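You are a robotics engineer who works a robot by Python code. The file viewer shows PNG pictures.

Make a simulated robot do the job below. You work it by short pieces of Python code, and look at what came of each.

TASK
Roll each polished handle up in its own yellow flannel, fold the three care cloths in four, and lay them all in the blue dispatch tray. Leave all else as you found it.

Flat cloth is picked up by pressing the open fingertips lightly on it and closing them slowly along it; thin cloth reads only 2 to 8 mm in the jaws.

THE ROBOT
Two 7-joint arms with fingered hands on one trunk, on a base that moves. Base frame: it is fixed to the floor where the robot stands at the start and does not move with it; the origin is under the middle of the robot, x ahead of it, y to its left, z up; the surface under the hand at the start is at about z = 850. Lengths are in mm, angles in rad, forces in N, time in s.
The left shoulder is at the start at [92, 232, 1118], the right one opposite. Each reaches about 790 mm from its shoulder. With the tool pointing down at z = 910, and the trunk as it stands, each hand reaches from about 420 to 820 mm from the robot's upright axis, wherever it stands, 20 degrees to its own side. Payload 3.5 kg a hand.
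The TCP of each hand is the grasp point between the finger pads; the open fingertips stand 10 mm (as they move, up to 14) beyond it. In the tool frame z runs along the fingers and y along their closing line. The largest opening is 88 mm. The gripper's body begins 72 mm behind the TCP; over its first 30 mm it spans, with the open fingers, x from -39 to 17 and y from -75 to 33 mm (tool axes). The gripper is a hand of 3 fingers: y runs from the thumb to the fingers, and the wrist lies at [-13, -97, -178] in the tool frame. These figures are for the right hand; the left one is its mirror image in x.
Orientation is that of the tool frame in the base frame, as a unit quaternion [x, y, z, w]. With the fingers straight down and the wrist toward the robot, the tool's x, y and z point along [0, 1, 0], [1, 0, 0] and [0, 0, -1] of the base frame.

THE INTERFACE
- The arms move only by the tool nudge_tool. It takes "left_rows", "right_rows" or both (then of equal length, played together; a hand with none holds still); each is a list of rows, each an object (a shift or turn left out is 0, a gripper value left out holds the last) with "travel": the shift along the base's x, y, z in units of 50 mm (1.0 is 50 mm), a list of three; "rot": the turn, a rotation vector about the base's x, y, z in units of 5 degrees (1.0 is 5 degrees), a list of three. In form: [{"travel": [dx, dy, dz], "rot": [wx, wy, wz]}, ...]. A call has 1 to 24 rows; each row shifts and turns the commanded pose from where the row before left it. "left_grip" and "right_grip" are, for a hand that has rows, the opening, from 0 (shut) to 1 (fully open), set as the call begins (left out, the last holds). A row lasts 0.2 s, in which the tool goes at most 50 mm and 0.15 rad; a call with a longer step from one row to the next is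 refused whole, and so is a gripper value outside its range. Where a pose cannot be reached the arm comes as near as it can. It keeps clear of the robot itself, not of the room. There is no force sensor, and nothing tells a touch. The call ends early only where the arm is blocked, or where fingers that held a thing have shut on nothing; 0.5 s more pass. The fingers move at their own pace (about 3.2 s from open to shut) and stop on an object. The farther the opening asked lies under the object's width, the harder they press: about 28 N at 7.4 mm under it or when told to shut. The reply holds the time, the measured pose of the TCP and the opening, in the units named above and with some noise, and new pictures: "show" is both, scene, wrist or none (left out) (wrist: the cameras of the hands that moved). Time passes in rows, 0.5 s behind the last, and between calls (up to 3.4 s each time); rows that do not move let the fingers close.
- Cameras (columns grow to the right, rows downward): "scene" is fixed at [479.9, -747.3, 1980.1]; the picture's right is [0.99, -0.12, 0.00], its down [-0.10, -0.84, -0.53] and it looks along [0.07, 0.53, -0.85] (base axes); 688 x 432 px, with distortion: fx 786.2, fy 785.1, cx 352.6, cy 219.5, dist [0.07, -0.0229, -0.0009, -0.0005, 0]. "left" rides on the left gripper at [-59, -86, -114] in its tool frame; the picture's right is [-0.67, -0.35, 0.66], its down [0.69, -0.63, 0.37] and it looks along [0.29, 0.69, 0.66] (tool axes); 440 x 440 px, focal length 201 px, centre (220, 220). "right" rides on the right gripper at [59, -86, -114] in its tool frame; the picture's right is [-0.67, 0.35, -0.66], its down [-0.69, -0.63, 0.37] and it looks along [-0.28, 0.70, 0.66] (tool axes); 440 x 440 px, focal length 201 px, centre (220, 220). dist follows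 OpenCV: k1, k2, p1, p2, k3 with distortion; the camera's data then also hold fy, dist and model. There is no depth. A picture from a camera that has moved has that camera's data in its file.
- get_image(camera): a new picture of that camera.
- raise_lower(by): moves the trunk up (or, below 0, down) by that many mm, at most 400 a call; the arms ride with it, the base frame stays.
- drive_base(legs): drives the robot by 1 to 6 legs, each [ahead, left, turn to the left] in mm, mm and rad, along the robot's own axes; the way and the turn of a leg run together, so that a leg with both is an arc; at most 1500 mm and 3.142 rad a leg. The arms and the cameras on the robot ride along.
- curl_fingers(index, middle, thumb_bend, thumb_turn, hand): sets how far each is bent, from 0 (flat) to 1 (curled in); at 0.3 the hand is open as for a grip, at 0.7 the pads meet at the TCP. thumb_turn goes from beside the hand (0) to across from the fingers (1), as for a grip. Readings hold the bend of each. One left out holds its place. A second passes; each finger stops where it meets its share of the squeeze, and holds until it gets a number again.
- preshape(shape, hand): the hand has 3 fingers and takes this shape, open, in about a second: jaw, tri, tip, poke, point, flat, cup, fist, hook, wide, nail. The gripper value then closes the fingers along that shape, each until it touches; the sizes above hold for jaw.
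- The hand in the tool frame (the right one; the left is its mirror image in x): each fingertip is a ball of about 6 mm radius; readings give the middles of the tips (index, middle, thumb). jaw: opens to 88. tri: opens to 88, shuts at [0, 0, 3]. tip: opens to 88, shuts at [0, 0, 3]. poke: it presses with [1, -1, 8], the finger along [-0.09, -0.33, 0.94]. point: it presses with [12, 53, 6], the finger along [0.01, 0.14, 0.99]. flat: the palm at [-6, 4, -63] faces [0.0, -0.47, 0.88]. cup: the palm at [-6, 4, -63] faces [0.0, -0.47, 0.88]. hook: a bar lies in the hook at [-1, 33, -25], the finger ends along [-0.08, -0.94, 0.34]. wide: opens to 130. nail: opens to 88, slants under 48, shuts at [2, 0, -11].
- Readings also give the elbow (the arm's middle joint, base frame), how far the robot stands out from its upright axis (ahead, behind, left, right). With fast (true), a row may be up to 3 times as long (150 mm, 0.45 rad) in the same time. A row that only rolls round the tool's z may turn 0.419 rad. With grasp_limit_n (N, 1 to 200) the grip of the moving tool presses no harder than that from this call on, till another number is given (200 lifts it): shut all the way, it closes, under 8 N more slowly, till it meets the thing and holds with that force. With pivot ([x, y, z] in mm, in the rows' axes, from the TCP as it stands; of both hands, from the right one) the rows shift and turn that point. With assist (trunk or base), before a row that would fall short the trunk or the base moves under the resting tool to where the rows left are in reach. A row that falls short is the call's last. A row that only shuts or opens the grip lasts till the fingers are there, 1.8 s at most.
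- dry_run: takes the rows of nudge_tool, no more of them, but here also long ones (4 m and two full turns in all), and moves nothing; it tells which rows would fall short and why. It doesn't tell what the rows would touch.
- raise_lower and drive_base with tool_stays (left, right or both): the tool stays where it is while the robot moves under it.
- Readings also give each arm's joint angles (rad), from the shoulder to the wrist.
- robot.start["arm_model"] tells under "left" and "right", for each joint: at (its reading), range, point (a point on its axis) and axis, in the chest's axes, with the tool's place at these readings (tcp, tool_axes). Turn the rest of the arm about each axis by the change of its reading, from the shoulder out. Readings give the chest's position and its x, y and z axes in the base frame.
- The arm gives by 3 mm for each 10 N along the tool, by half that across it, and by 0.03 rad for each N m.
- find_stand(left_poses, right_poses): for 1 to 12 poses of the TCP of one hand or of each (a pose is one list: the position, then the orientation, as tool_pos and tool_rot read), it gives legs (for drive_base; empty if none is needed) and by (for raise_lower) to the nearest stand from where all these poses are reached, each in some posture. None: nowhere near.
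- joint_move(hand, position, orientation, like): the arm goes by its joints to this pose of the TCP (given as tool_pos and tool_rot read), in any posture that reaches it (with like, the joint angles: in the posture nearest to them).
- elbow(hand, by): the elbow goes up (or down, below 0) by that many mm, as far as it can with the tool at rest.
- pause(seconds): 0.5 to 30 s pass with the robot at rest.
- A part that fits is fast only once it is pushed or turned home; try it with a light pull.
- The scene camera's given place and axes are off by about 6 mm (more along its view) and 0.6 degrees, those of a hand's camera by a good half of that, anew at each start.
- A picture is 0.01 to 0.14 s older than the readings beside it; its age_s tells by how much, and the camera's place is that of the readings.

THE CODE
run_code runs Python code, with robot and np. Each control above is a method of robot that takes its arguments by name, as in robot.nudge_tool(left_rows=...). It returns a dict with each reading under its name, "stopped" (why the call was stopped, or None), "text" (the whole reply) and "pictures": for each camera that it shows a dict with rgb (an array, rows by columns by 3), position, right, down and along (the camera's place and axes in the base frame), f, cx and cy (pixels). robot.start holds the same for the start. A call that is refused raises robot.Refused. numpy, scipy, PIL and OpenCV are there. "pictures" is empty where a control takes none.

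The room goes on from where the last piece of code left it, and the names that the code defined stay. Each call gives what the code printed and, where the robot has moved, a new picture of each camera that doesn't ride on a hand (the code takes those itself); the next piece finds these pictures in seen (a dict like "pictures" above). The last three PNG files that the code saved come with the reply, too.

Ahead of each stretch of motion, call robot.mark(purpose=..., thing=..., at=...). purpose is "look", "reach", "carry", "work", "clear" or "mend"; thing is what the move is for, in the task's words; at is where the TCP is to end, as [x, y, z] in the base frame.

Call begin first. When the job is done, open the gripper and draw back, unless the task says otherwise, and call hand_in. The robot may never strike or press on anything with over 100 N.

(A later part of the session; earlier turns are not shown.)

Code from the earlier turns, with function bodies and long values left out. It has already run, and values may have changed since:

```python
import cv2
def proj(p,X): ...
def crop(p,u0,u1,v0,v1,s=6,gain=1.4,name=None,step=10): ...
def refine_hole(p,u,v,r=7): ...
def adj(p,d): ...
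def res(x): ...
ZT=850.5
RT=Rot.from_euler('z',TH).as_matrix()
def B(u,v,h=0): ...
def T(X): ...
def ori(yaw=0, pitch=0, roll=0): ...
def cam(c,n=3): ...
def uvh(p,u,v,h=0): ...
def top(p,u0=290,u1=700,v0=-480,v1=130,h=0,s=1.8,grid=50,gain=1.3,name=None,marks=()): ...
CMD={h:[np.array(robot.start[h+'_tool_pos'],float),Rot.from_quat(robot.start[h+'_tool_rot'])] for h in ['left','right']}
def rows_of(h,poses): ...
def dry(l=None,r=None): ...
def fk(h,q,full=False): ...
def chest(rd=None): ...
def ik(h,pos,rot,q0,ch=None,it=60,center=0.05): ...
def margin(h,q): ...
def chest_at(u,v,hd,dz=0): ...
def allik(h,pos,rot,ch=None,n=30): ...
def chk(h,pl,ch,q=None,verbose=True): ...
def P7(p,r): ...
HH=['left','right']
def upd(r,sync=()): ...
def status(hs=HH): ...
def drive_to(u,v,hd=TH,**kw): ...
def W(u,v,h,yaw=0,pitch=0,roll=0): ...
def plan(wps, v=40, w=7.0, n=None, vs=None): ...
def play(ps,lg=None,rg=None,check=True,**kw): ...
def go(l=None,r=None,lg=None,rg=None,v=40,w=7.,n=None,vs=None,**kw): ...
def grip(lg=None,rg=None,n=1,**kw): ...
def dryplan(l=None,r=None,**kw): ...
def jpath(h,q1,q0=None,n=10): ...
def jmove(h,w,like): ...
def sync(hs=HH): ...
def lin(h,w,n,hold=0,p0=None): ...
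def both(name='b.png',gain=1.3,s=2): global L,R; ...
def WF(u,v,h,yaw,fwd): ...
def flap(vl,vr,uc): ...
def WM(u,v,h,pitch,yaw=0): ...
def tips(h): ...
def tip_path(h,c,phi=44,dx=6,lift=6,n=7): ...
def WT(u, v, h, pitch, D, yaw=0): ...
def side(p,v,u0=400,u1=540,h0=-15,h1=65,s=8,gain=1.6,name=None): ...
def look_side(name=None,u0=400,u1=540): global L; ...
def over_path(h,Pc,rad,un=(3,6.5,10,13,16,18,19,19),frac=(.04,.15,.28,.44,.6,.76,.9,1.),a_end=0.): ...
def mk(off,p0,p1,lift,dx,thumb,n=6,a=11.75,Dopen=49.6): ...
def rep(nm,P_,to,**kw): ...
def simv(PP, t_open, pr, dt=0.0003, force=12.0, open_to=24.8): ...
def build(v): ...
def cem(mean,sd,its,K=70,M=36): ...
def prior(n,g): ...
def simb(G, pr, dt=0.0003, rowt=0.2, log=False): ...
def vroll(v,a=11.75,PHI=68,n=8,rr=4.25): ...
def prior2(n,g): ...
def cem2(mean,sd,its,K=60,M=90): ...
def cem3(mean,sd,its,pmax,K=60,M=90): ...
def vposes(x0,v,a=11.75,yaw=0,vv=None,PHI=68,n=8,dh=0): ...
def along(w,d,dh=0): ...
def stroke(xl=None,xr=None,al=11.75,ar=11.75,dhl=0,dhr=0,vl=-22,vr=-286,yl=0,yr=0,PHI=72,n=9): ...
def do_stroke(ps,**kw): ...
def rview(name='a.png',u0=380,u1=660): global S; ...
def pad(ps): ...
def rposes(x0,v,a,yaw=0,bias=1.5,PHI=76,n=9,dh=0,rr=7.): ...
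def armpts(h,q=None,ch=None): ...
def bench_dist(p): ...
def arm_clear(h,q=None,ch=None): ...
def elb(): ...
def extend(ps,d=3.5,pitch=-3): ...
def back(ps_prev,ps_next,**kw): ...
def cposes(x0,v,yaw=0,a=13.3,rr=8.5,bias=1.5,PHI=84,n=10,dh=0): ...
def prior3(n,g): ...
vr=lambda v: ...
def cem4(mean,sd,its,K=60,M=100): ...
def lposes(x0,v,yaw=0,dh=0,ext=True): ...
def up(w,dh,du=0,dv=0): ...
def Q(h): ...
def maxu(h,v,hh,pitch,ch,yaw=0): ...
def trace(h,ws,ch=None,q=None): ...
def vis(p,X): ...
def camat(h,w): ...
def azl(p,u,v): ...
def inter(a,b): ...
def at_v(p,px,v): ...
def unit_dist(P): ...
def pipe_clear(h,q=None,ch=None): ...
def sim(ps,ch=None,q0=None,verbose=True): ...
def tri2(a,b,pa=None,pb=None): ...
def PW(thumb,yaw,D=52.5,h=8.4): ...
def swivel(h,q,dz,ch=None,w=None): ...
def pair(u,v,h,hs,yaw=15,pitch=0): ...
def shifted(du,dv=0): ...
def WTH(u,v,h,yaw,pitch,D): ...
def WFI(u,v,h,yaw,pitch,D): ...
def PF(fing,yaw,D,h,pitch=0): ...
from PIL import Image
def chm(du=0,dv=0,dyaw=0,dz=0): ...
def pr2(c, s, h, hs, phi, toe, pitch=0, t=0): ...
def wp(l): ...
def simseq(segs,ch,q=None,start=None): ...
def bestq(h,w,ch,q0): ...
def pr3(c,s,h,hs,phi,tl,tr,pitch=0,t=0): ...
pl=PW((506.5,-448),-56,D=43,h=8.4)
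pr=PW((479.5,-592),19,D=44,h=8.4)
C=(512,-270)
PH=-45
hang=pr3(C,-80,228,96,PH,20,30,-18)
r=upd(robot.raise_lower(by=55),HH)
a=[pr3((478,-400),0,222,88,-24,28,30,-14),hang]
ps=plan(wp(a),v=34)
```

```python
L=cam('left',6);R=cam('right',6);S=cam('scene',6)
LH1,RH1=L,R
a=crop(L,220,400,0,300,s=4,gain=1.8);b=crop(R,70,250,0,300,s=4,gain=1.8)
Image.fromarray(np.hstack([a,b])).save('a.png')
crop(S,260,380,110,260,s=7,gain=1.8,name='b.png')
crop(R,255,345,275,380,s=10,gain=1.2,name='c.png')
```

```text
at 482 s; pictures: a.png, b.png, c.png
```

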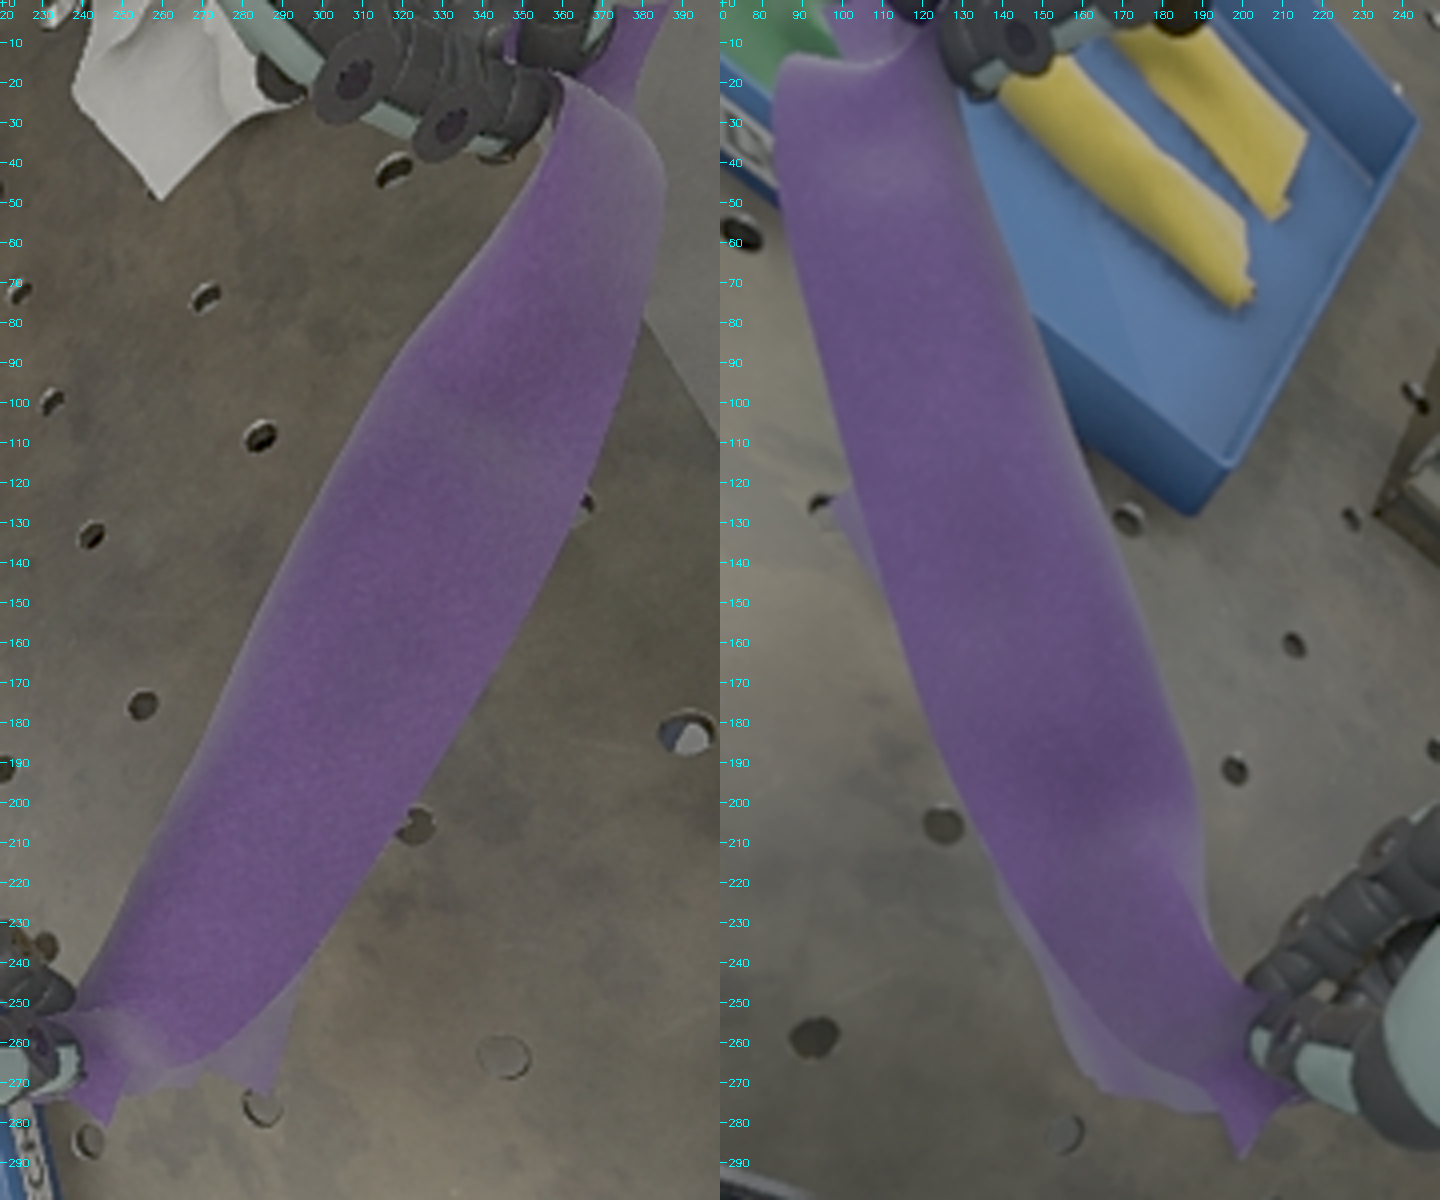

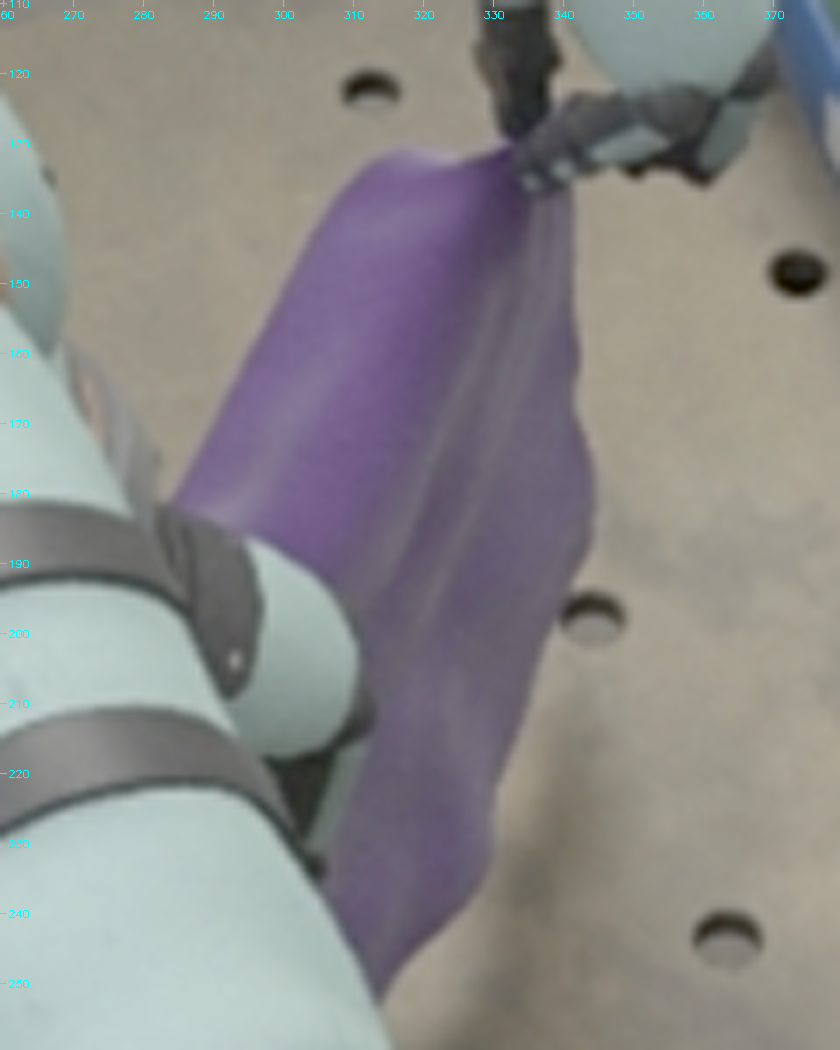

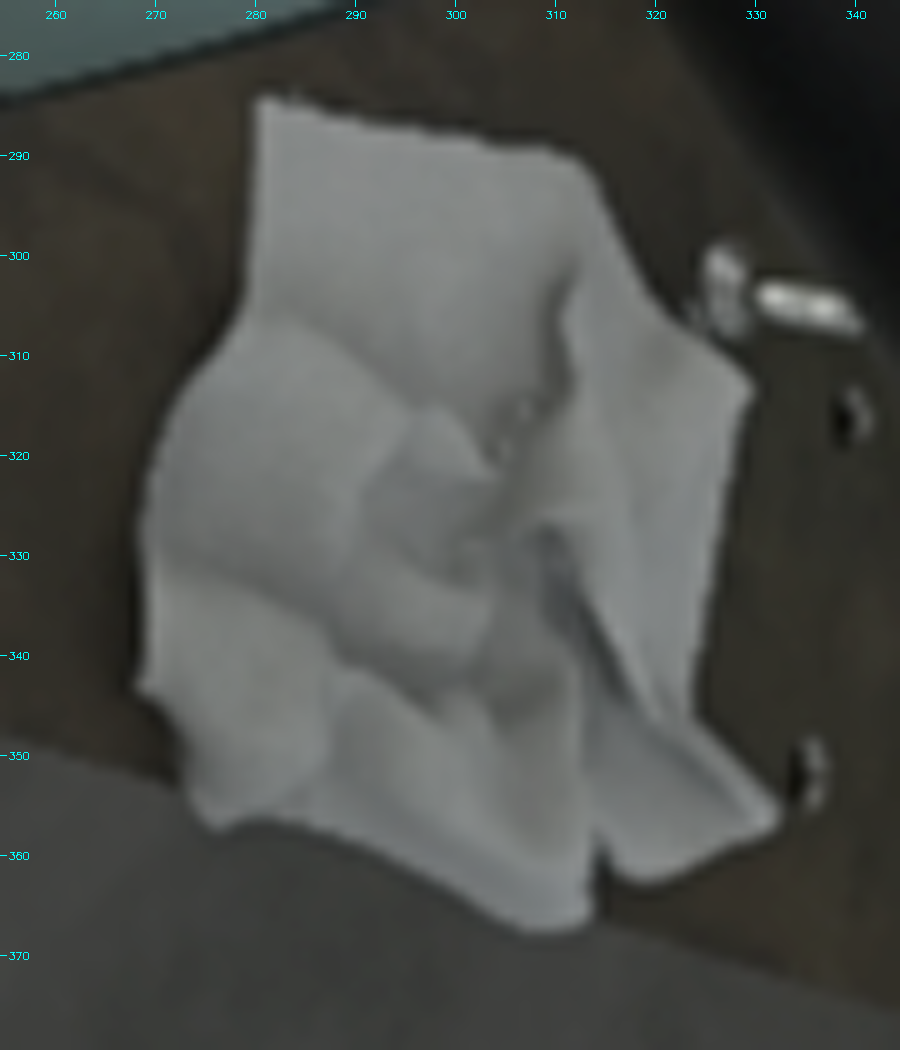

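```python
def ST(X,c=None,phi=None):
    c=C if c is None else c;phi=PH if phi is None else phi
    f=np.array([np.cos(np.radians(phi)),np.sin(np.radians(phi))]);n=np.array([-f[1],f[0]]);d=np.array(X[:2])-c
    return np.round([d@f,d@n,X[2]],1)
x=tri2((286,274),(97.5,125));print('bl',x,ST(x[0]))
x=tri2((313,252),(164,272),S,R);print('br',x,ST(x[0]))
x=tri2((264,266),(85,15));print('hem bend L',x,ST(x[0]))
x=tri2((386,45),(175,264));print('hem bend R',x,ST(x[0]))
x=tri2((387,0),(200,289));print('tip R',x,ST(x[0]))
```

```text
bl (array([ 532. , -120. ,   30.1]), 1.3) [-91.9 120.2  30.1]
br (array([ 403.6, -280.2,  150.3]), 34.7) [-69.4 -83.9 150.3]
hem bend L (array([ 498.8, -131.2,  221.5]), 2.0) [-107.5   88.8  221.5]
hem bend R (array([ 375.2, -265. ,  202.4]), 0.9) [-100.3  -93.2  202.4]
tip R (array([ 365.6, -290.5,  210.8]), 0.2) [ -89.  -118.   210.8]
at 482 s; pictures: none, as the robot has not moved
```

```python
a=[pr3(C,-42,196,97,PH,20,30,-14),pr3(C,32,136,98,PH,20,30,-5),pr3(C,90,92,98,PH,20,30,0)]
ps=plan(wp(a),v=24);sim(ps)
robot.mark(purpose='work',thing='purple care cloth',at=[float(x) for x in a[-1][0][0]])
play(ps)
status()
both('b.png',gain=1.7);S=cam('scene')
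def topf(p,s0=-130,s1=130,t0=-170,t1=170,h=0,sc=2.6,gain=1.7,c=None,phi=None,marks=(),grid=20):
    c=np.array(C if c is None else c,float);phi=PH if phi is None else phi
    f=np.array([np.cos(np.radians(phi)),np.sin(np.radians(phi))]);n=np.array([-f[1],f[0]])
    SS,TT=np.meshgrid(np.arange(s1,s0,-1/sc),np.arange(t1,t0,-1/sc),indexing='ij')
    UV=c+SS[...,None]*f+TT[...,None]*n
    X=np.concatenate([UV,np.zeros_like(SS)[...,None]],-1)@RT.T+[0,0,ZT+h]
    uv=proj(p,X).astype(np.float32);im=cv2.remap(p['rgb'],uv[...,0],uv[...,1],cv2.INTER_CUBIC)
    im=np.clip(255*((im/255.)**(1/gain)),0,255).astype(np.uint8);ov=im.copy()
    gs=range(int(np.ceil(s0/grid))*grid,s1,grid);gt=range(int(np.ceil(t0/grid))*grid,t1,grid)
    for x in gs: r=int((s1-x)*sc);cv2.line(ov,(0,r),(im.shape[1],r),(255,255,255),1)
    for y in gt: k=int((t1-y)*sc);cv2.line(ov,(k,0),(k,im.shape[0]),(255,255,255),1)
    im=cv2.addWeighted(im,0.85,ov,0.15,0)
    for x in gs: cv2.putText(im,str(x),(2,int((s1-x)*sc)-2),0,0.4,(0,255,255),1)
    for y in gt: cv2.putText(im,str(y),(int((t1-y)*sc)+2,12),0,0.4,(0,255,255),1)
    for m in marks: cv2.circle(im,(int((t1-m[1])*sc),int((s1-m[0])*sc)),4,(255,0,0),1)
    return im
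Image.fromarray(np.hstack([topf(L,h=2),topf(R,h=2)])).save('a.png')
```

```text
left 11 err 0 margin 0.60 bench 260 pipe 659 dq 0.14 q [ 1.46  0.2  -0.88  0.68  1.74 -1.23 -0.19] elbow [377. -11. 269.]
right 11 err 0 margin 0.27 bench 270 pipe 151 dq 0.11 q [ 1.32  1.15 -1.32  2.13  1.31 -1.68  2.16] elbow [ 298. -649.  324.]
left uvh [ 645.2 -265.9   93.7] err [ 0.3 -1.5  1.7] rot err [-0.   0.3 -0.1] gap 0.0 bend [0.69, 0.71, 0.7, 1.0] 
     tips [[642.2, -270.6, 90.1], [655.0, -262.5, 91.0], [641.7, -258.9, 90.8]] q [1.463, 0.225, -0.906, 0.721, 1.77, -1.232, -0.162]
right uvh [ 506.5 -403.3   92.4] err [ 0.2 -0.4  0.4] rot err [-0.   0.3  0.3] gap 0.2 bend [0.7, 0.71, 0.7, 1.0] 
     tips [[512.2, -399.1, 89.4], [507.6, -414.2, 90.2], [502.7, -402.7, 91.7]] q [1.225, 1.129, -1.178, 2.143, 1.333, -1.782, 2.14]
at 484 s; pictures: scene, b.png, a.png
```

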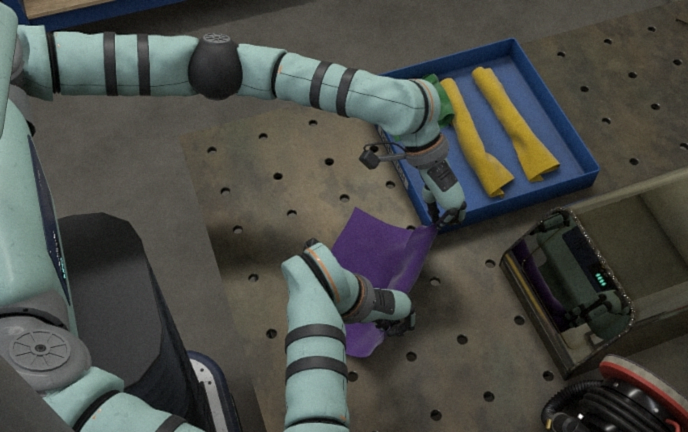

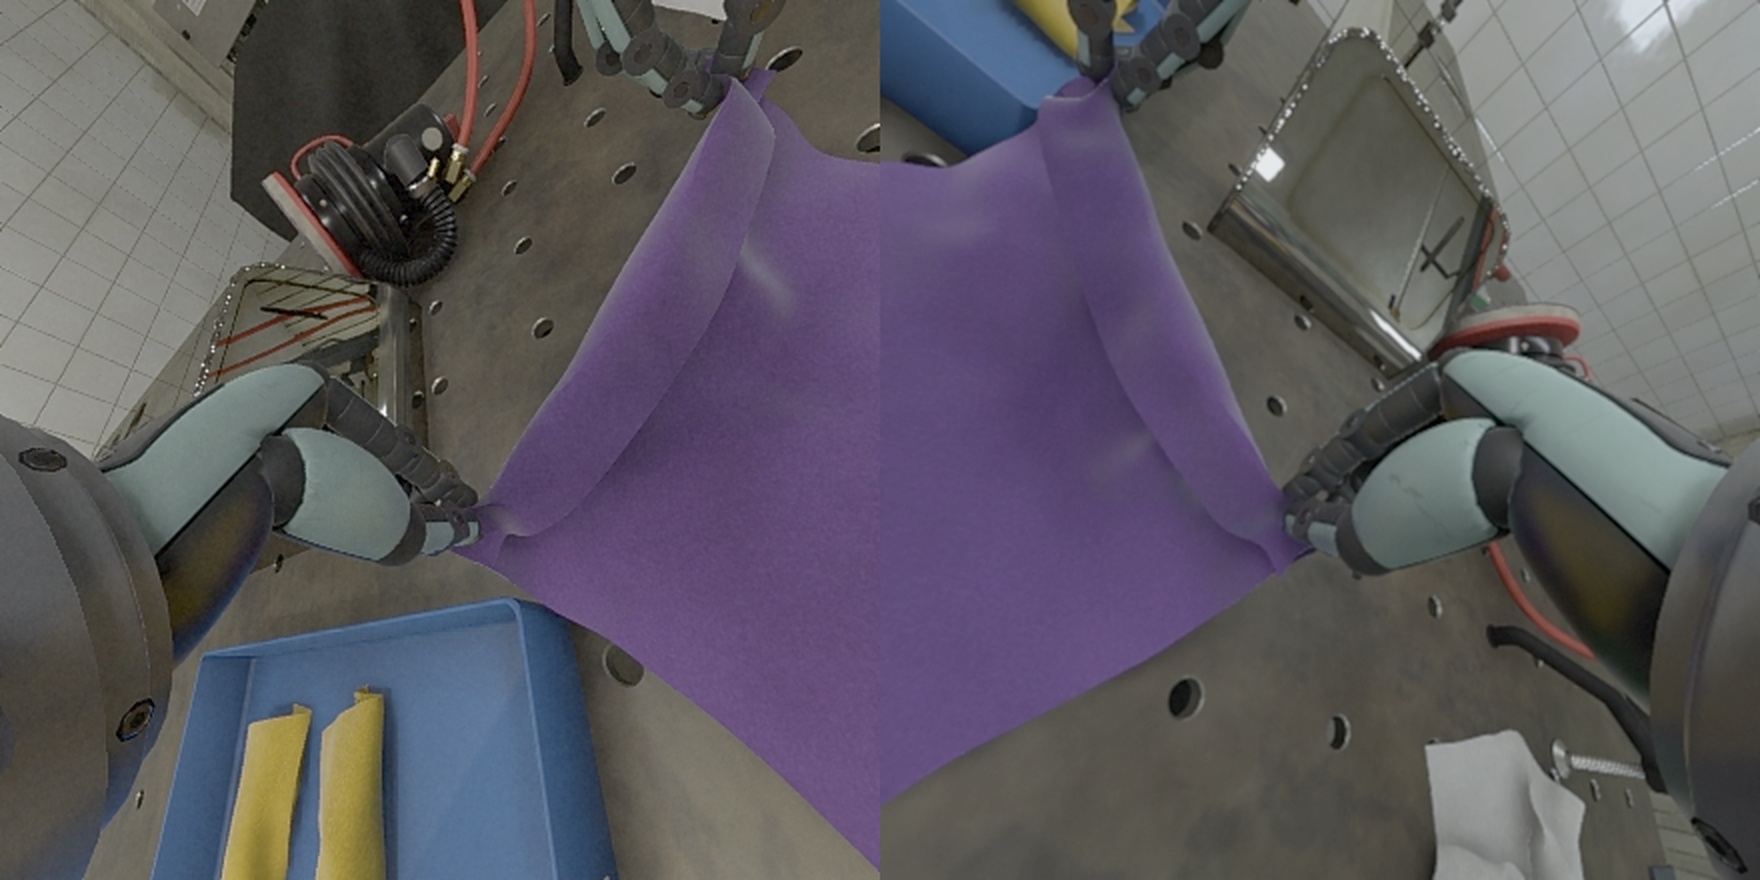

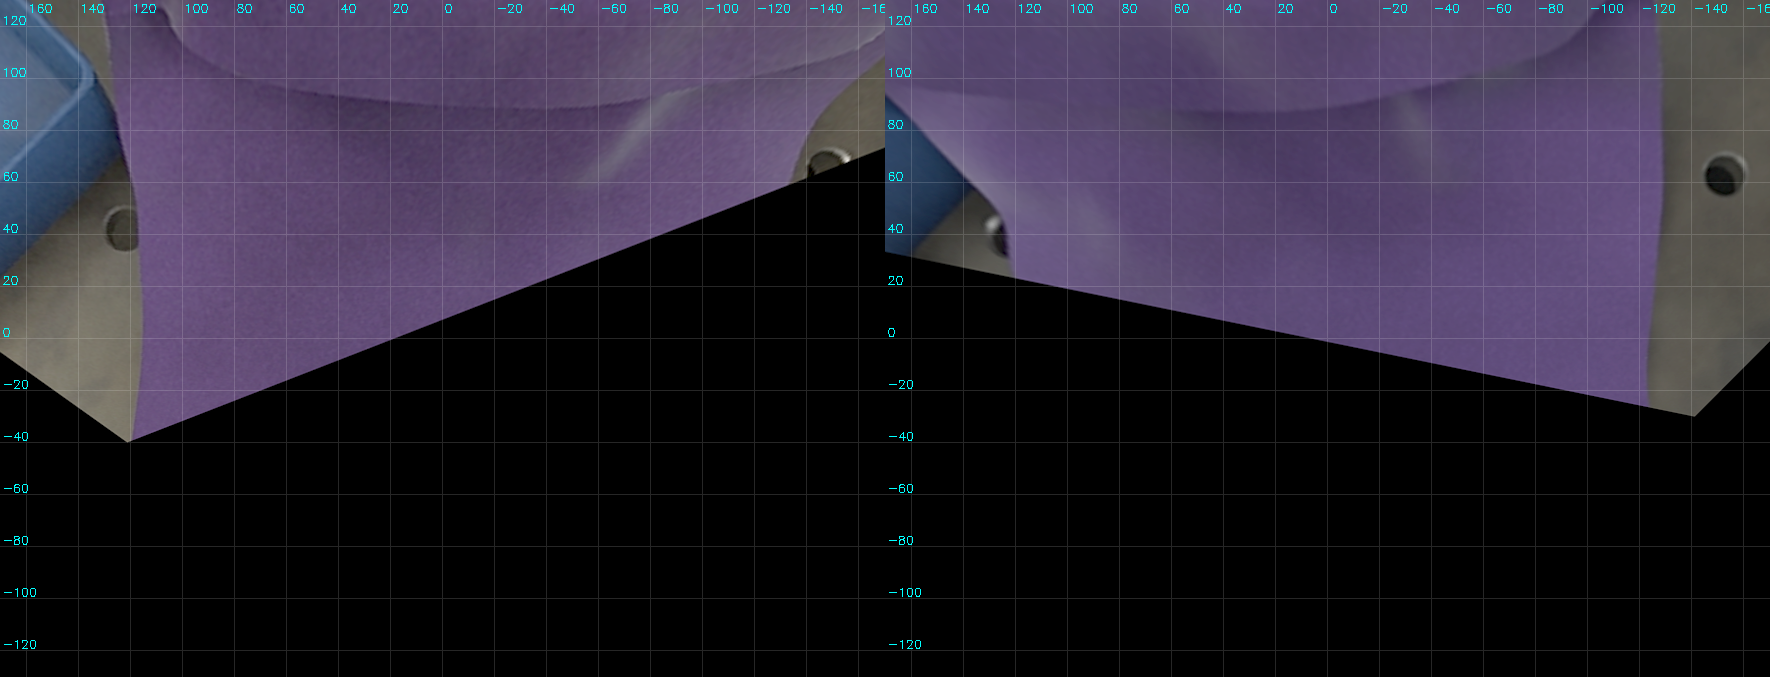

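```python
S=cam('scene',5)
Image.fromarray(topf(S,h=2,sc=3.4)).save('a.png')
```

```text
at 484 s; pictures: a.png
```

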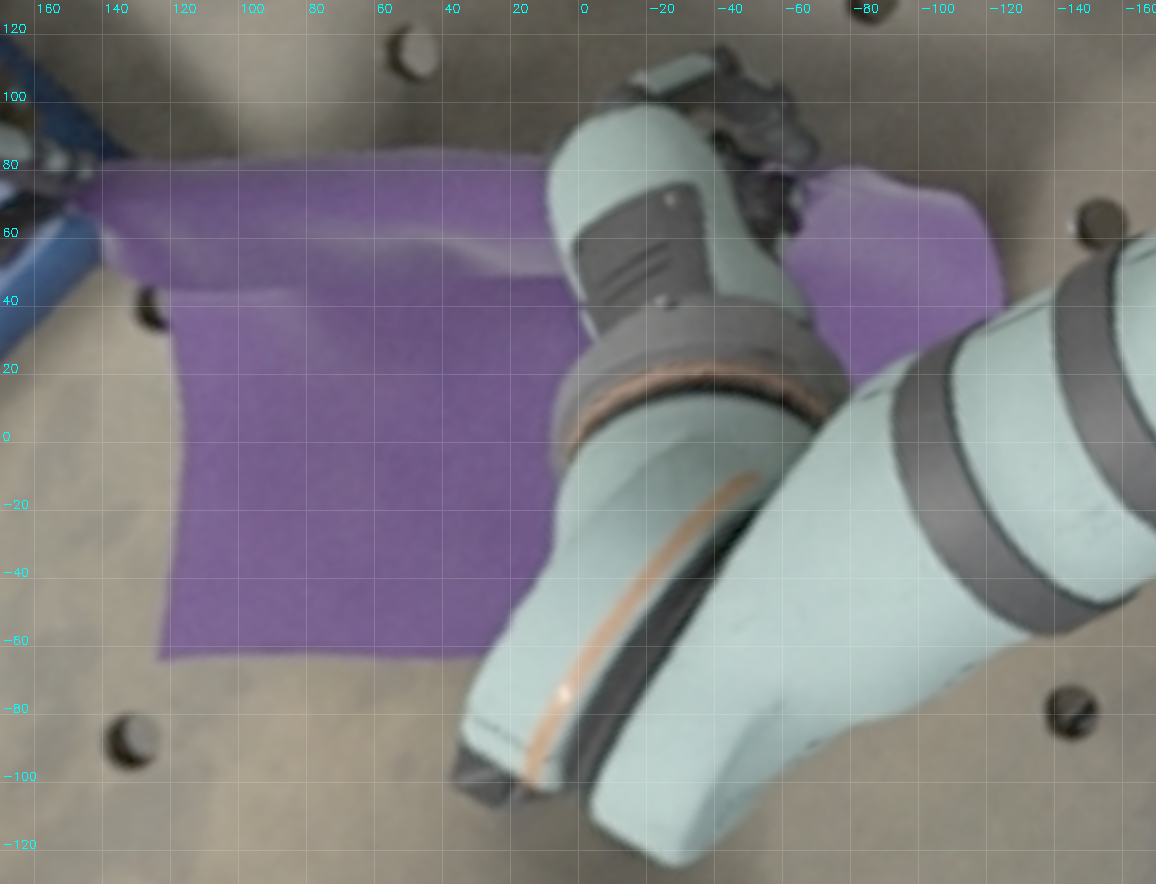

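```python
a=[pr3(C,52,76,98,PH,19,28,0,-2),pr3(C,8,48,99,PH,18,26,0,-2),pr3(C,-15,11,100,PH,17,25,0,-2)]
ps=plan(wp(a),vs=[22,22,14]);q=sim(ps)
e={h:along(w,-19) for h,w in zip(HH,a[-1])}
sim({h:lin(h,e[h],4,0,w) for h,w in zip(HH,a[-1])},q0=q)
robot.mark(purpose='work',thing='purple care cloth',at=[float(x) for x in a[-1][0][0]])
play(ps)
status()
both('b.png',gain=1.7);S=cam('scene')
Image.fromarray(np.hstack([topf(L,h=3),topf(R,h=3)])).save('a.png')
```

```text
left 9 err 0 margin 0.67 bench 187 pipe 662 dq 0.15 q [ 1.12  0.54 -0.99  1.36  1.52 -1.11  0.11] elbow [345. 116. 198.]
right 9 err 0 margin 0.27 bench 189 pipe 152 dq 0.11 q [ 1.14  0.83 -1.38  2.22  1.27 -2.13  2.7 ] elbow [ 324. -594.  232.]
left 4 err 0 margin 0.96 bench 185 pipe 707 dq 0.02 q [ 1.08  0.6  -0.98  1.44  1.52 -1.11  0.13] elbow [338. 134. 197.]
right 4 err 0 margin 0.21 bench 189 pipe 207 dq 0.03 q [ 1.12  0.81 -1.38  2.26  1.31 -2.23  2.79] elbow [ 324. -589.  223.]
left uvh [ 570.  -190.8   12.6] err [-0.7 -0.7  1.6] rot err [-0.1  0.1 -0.2] gap 0.0 bend [0.69, 0.71, 0.7, 1.0] 
     tips [[567.2, -195.7, 9.0], [579.6, -187.0, 10.0], [566.1, -184.1, 9.7]] q [1.122, 0.55, -0.991, 1.382, 1.525, -1.107, 0.126]
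right uvh [ 429.6 -331.2   12.2] err [0.3 0.3 1.2] rot err [ 0.   0.2 -0. ] gap 0.2 bend [0.7, 0.71, 0.7, 1.0] 
     tips [[435.6, -327.5, 9.2], [429.3, -341.4, 9.7], [425.8, -330.2, 11.5]] q [1.162, 0.84, -1.398, 2.229, 1.279, -2.135, 2.719]
at 486 s; pictures: scene, b.png, a.png
```

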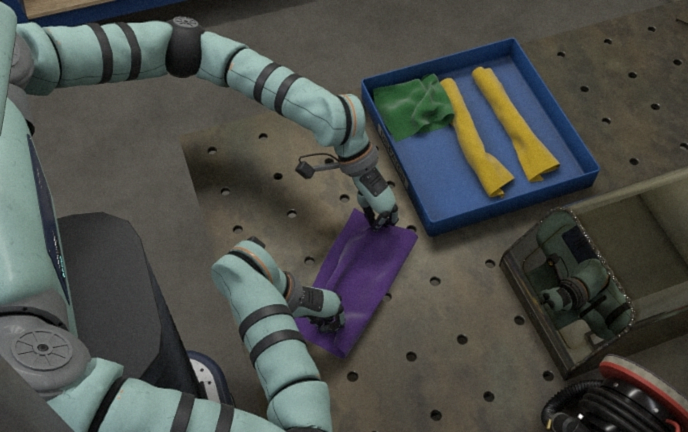

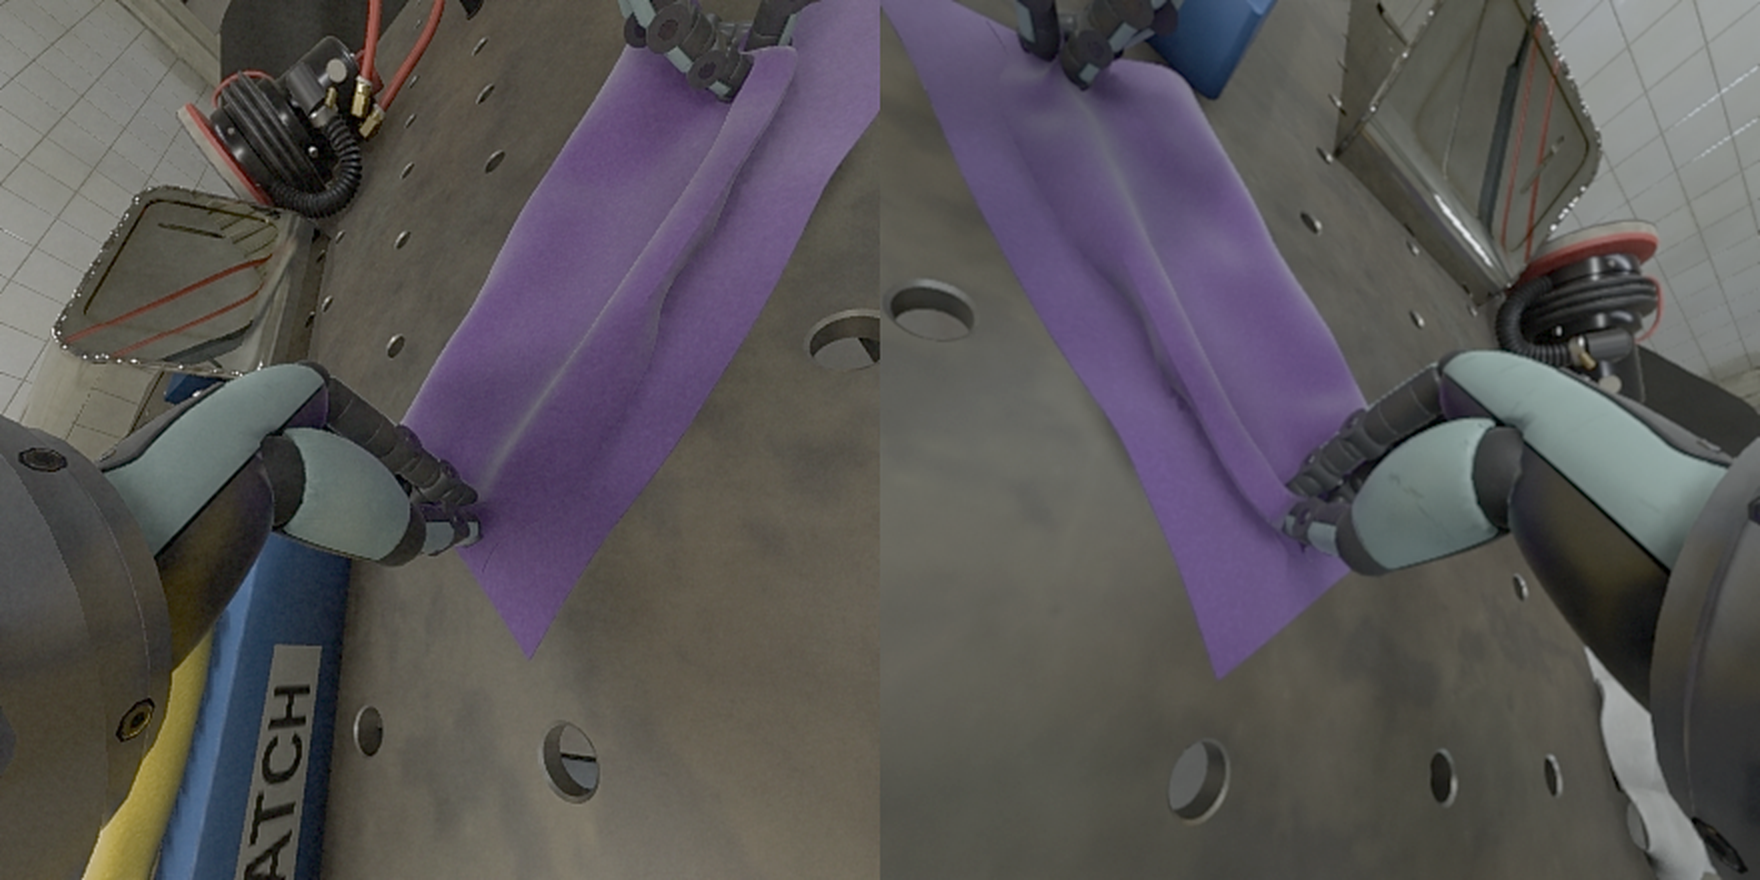

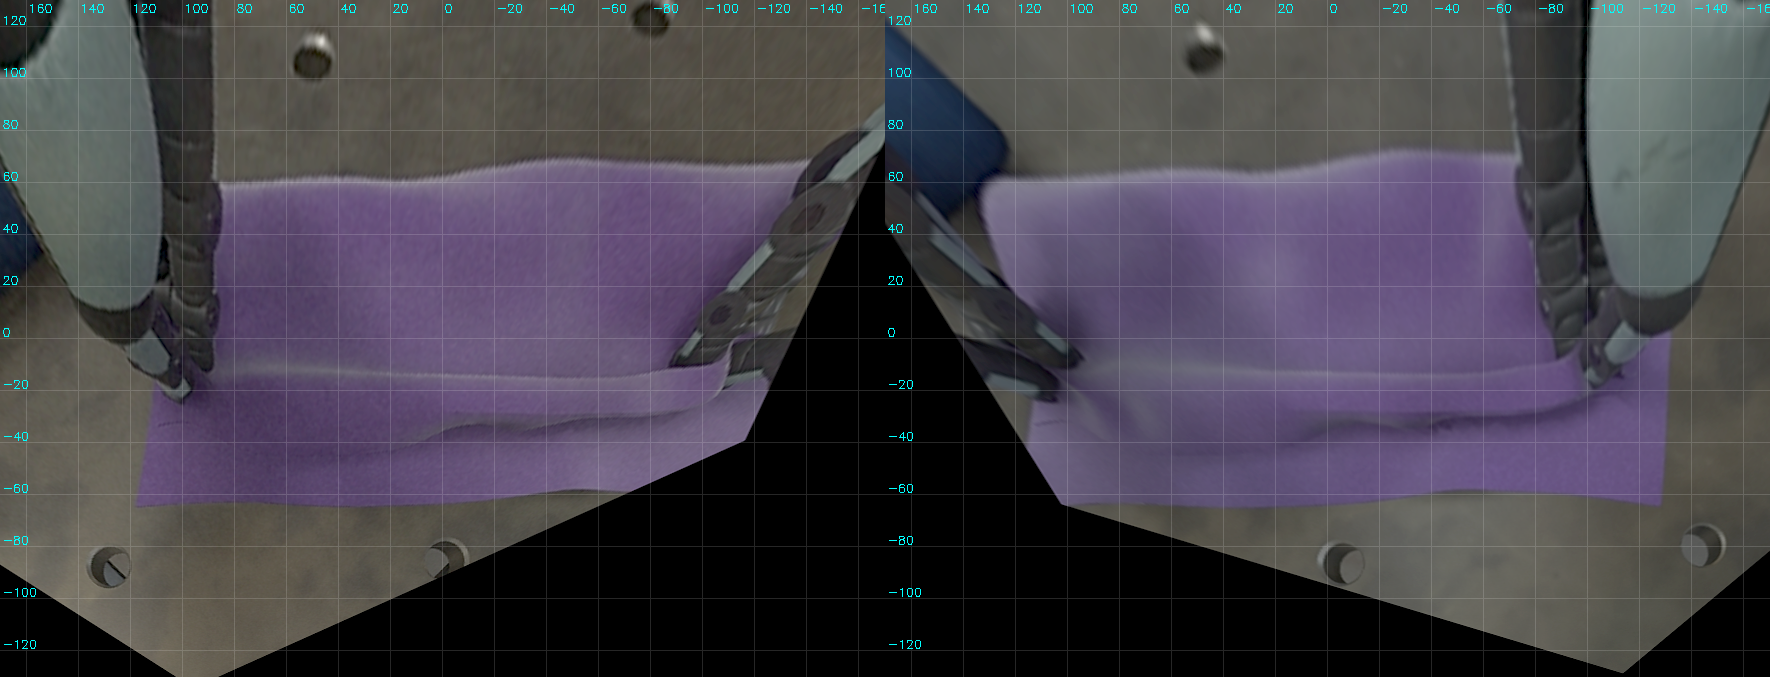

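```python
L=cam('left',6);R=cam('right',6)
def contrast(im,lo=2,hi=98):
    g=im.astype(float).sum(2);m=(im[...,2].astype(int)-im[...,1])>15
    a,b=np.percentile(g[m],[lo,hi]);return (np.clip((g-a)/(b-a),-0.3,1.2)*160+55).astype(np.uint8)
a=crop(R,120,250,170,345,s=6,gain=1.5);b=crop(L,300,440,0,175,s=6,gain=1.5)
Image.fromarray(np.hstack([a,b])).save('a.png')
Image.fromarray(np.hstack([contrast(a),contrast(b)])).save('b.png')
```

```text
at 486 s; pictures: a.png, b.png
```

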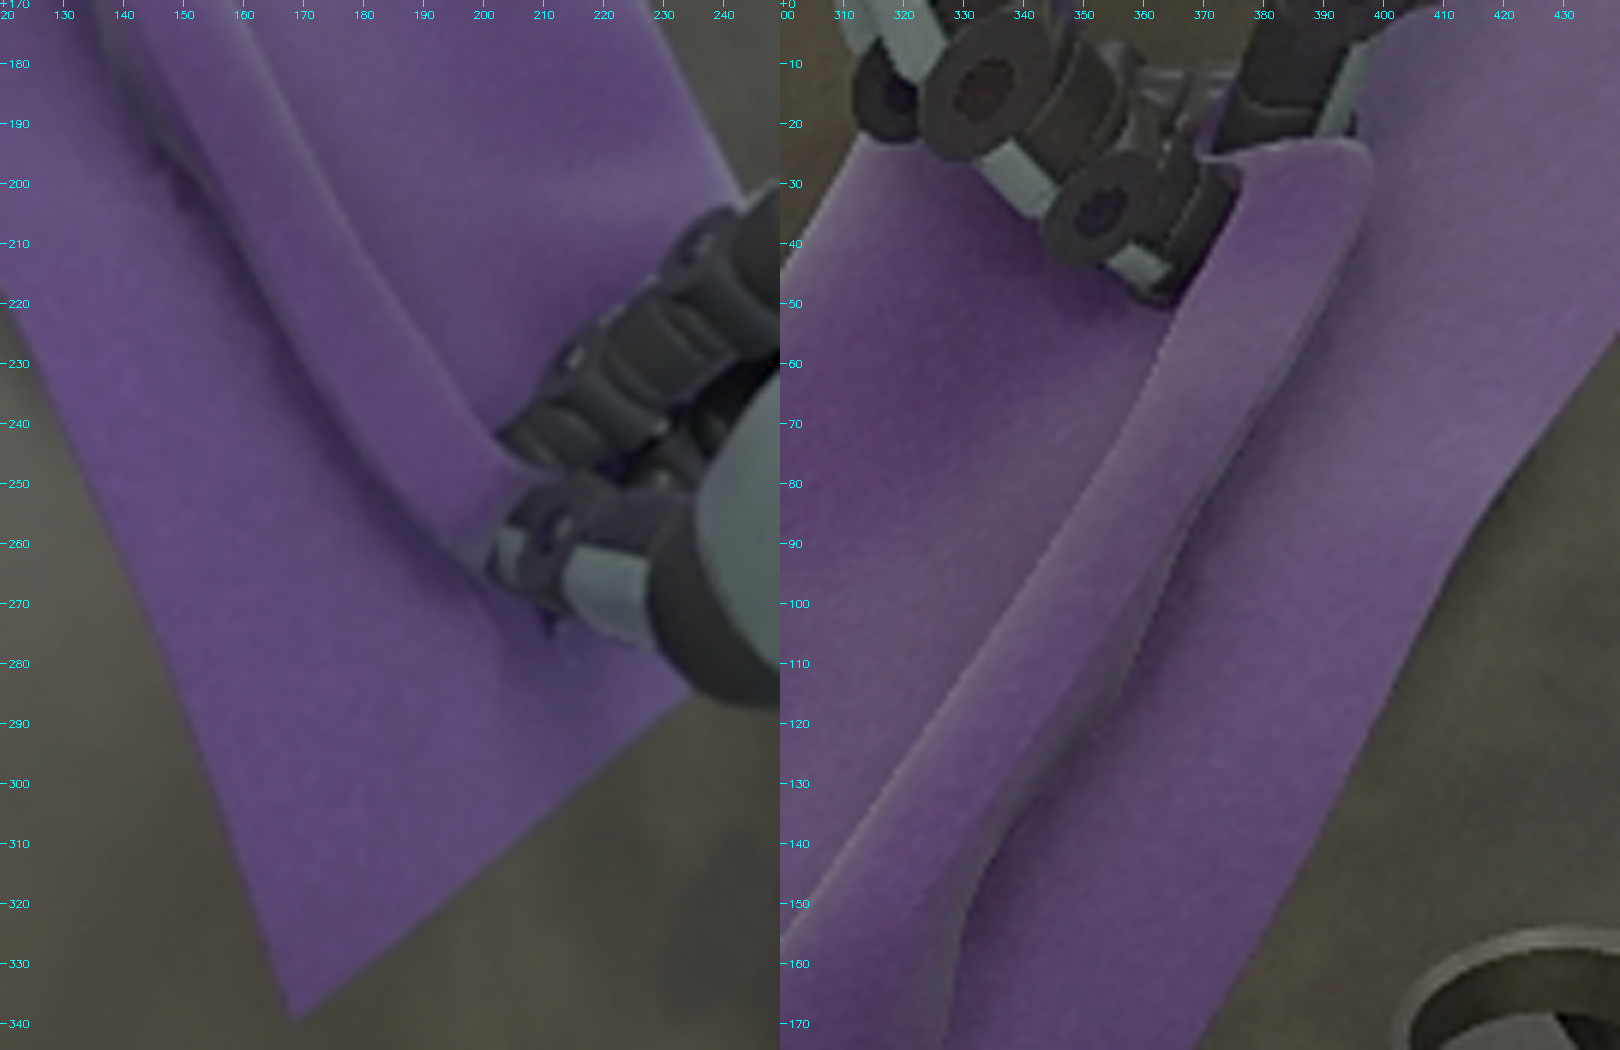

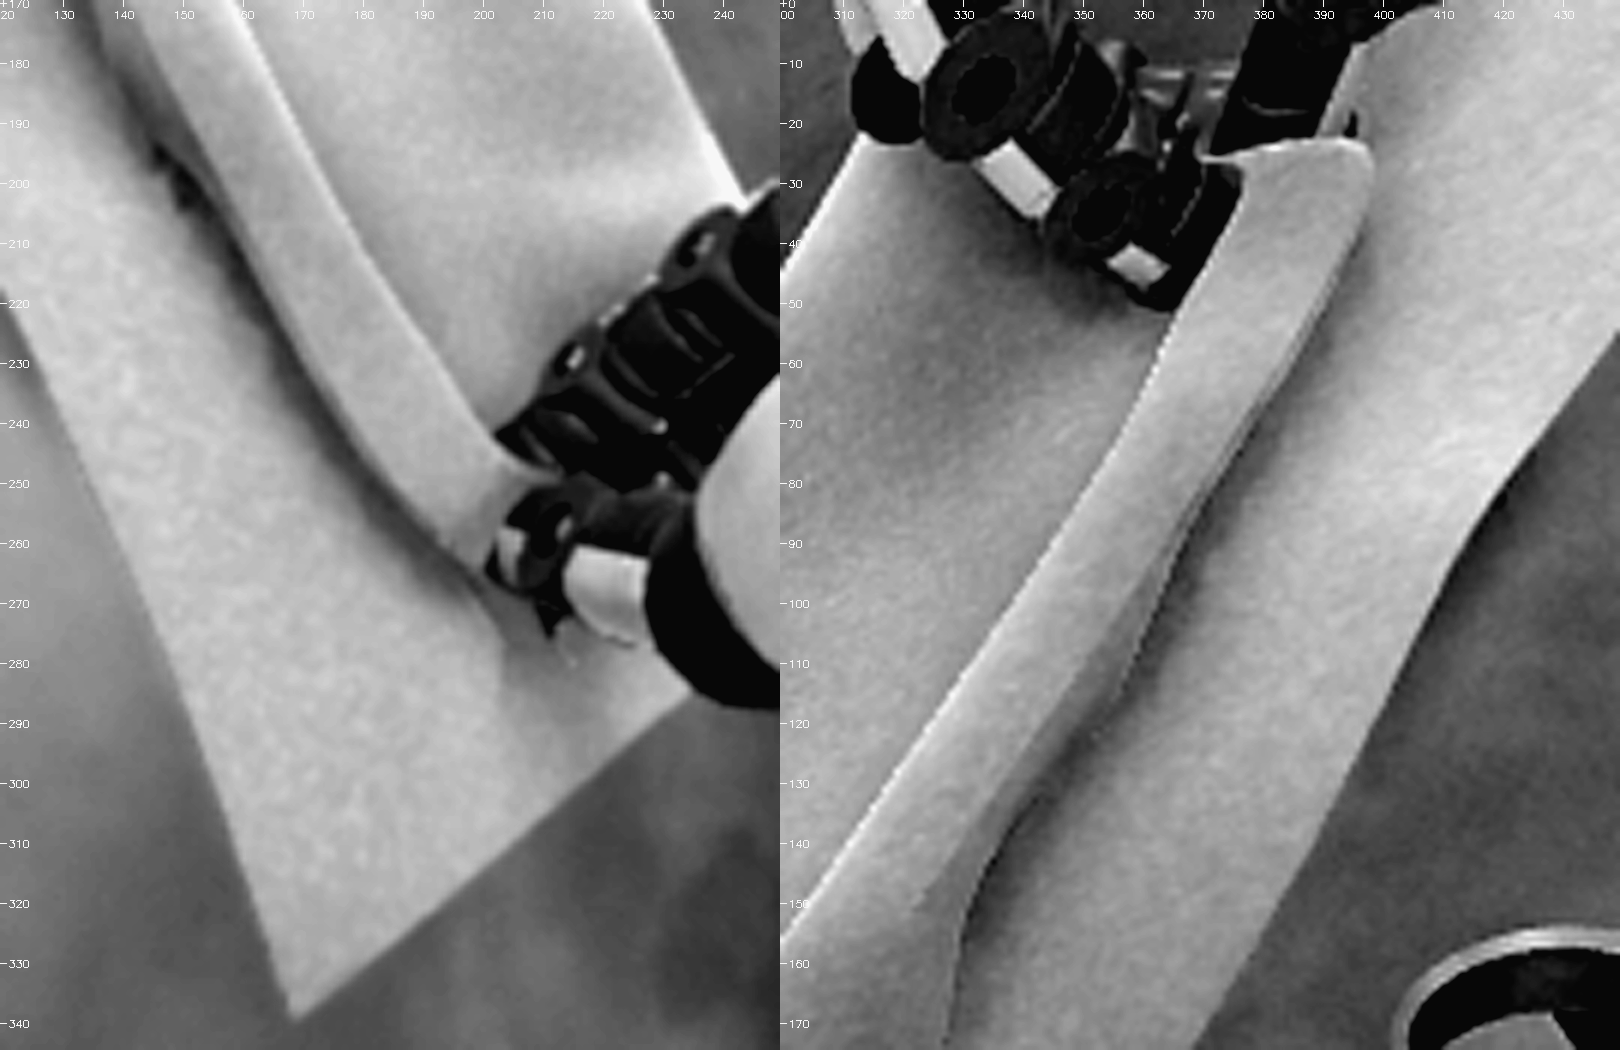

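```python
w=pr3(C,-24,36,100,PH,17,25,-26,-2)[1]
ps=plan({'right':[w]},v=12);sim(ps)
robot.mark(purpose='mend',thing='purple care cloth',at=[float(x) for x in w[0]])
play(ps)
L=cam('left',6);R=cam('right',6)
a=crop(R,90,250,150,345,s=5,gain=1.5);b=crop(L,280,440,0,195,s=5,gain=1.5)
Image.fromarray(np.hstack([a,b])).save('a.png')
Image.fromarray(np.hstack([contrast(a),contrast(b)])).save('b.png')
```

```text
right 5 err 0 margin 0.31 bench 199 pipe 193 dq 0.12 q [ 1.22  0.92 -1.23  2.05  1.71 -1.84  2.31] elbow [ 326. -607.  268.]
at 488 s; pictures: scene, a.png, b.png
```

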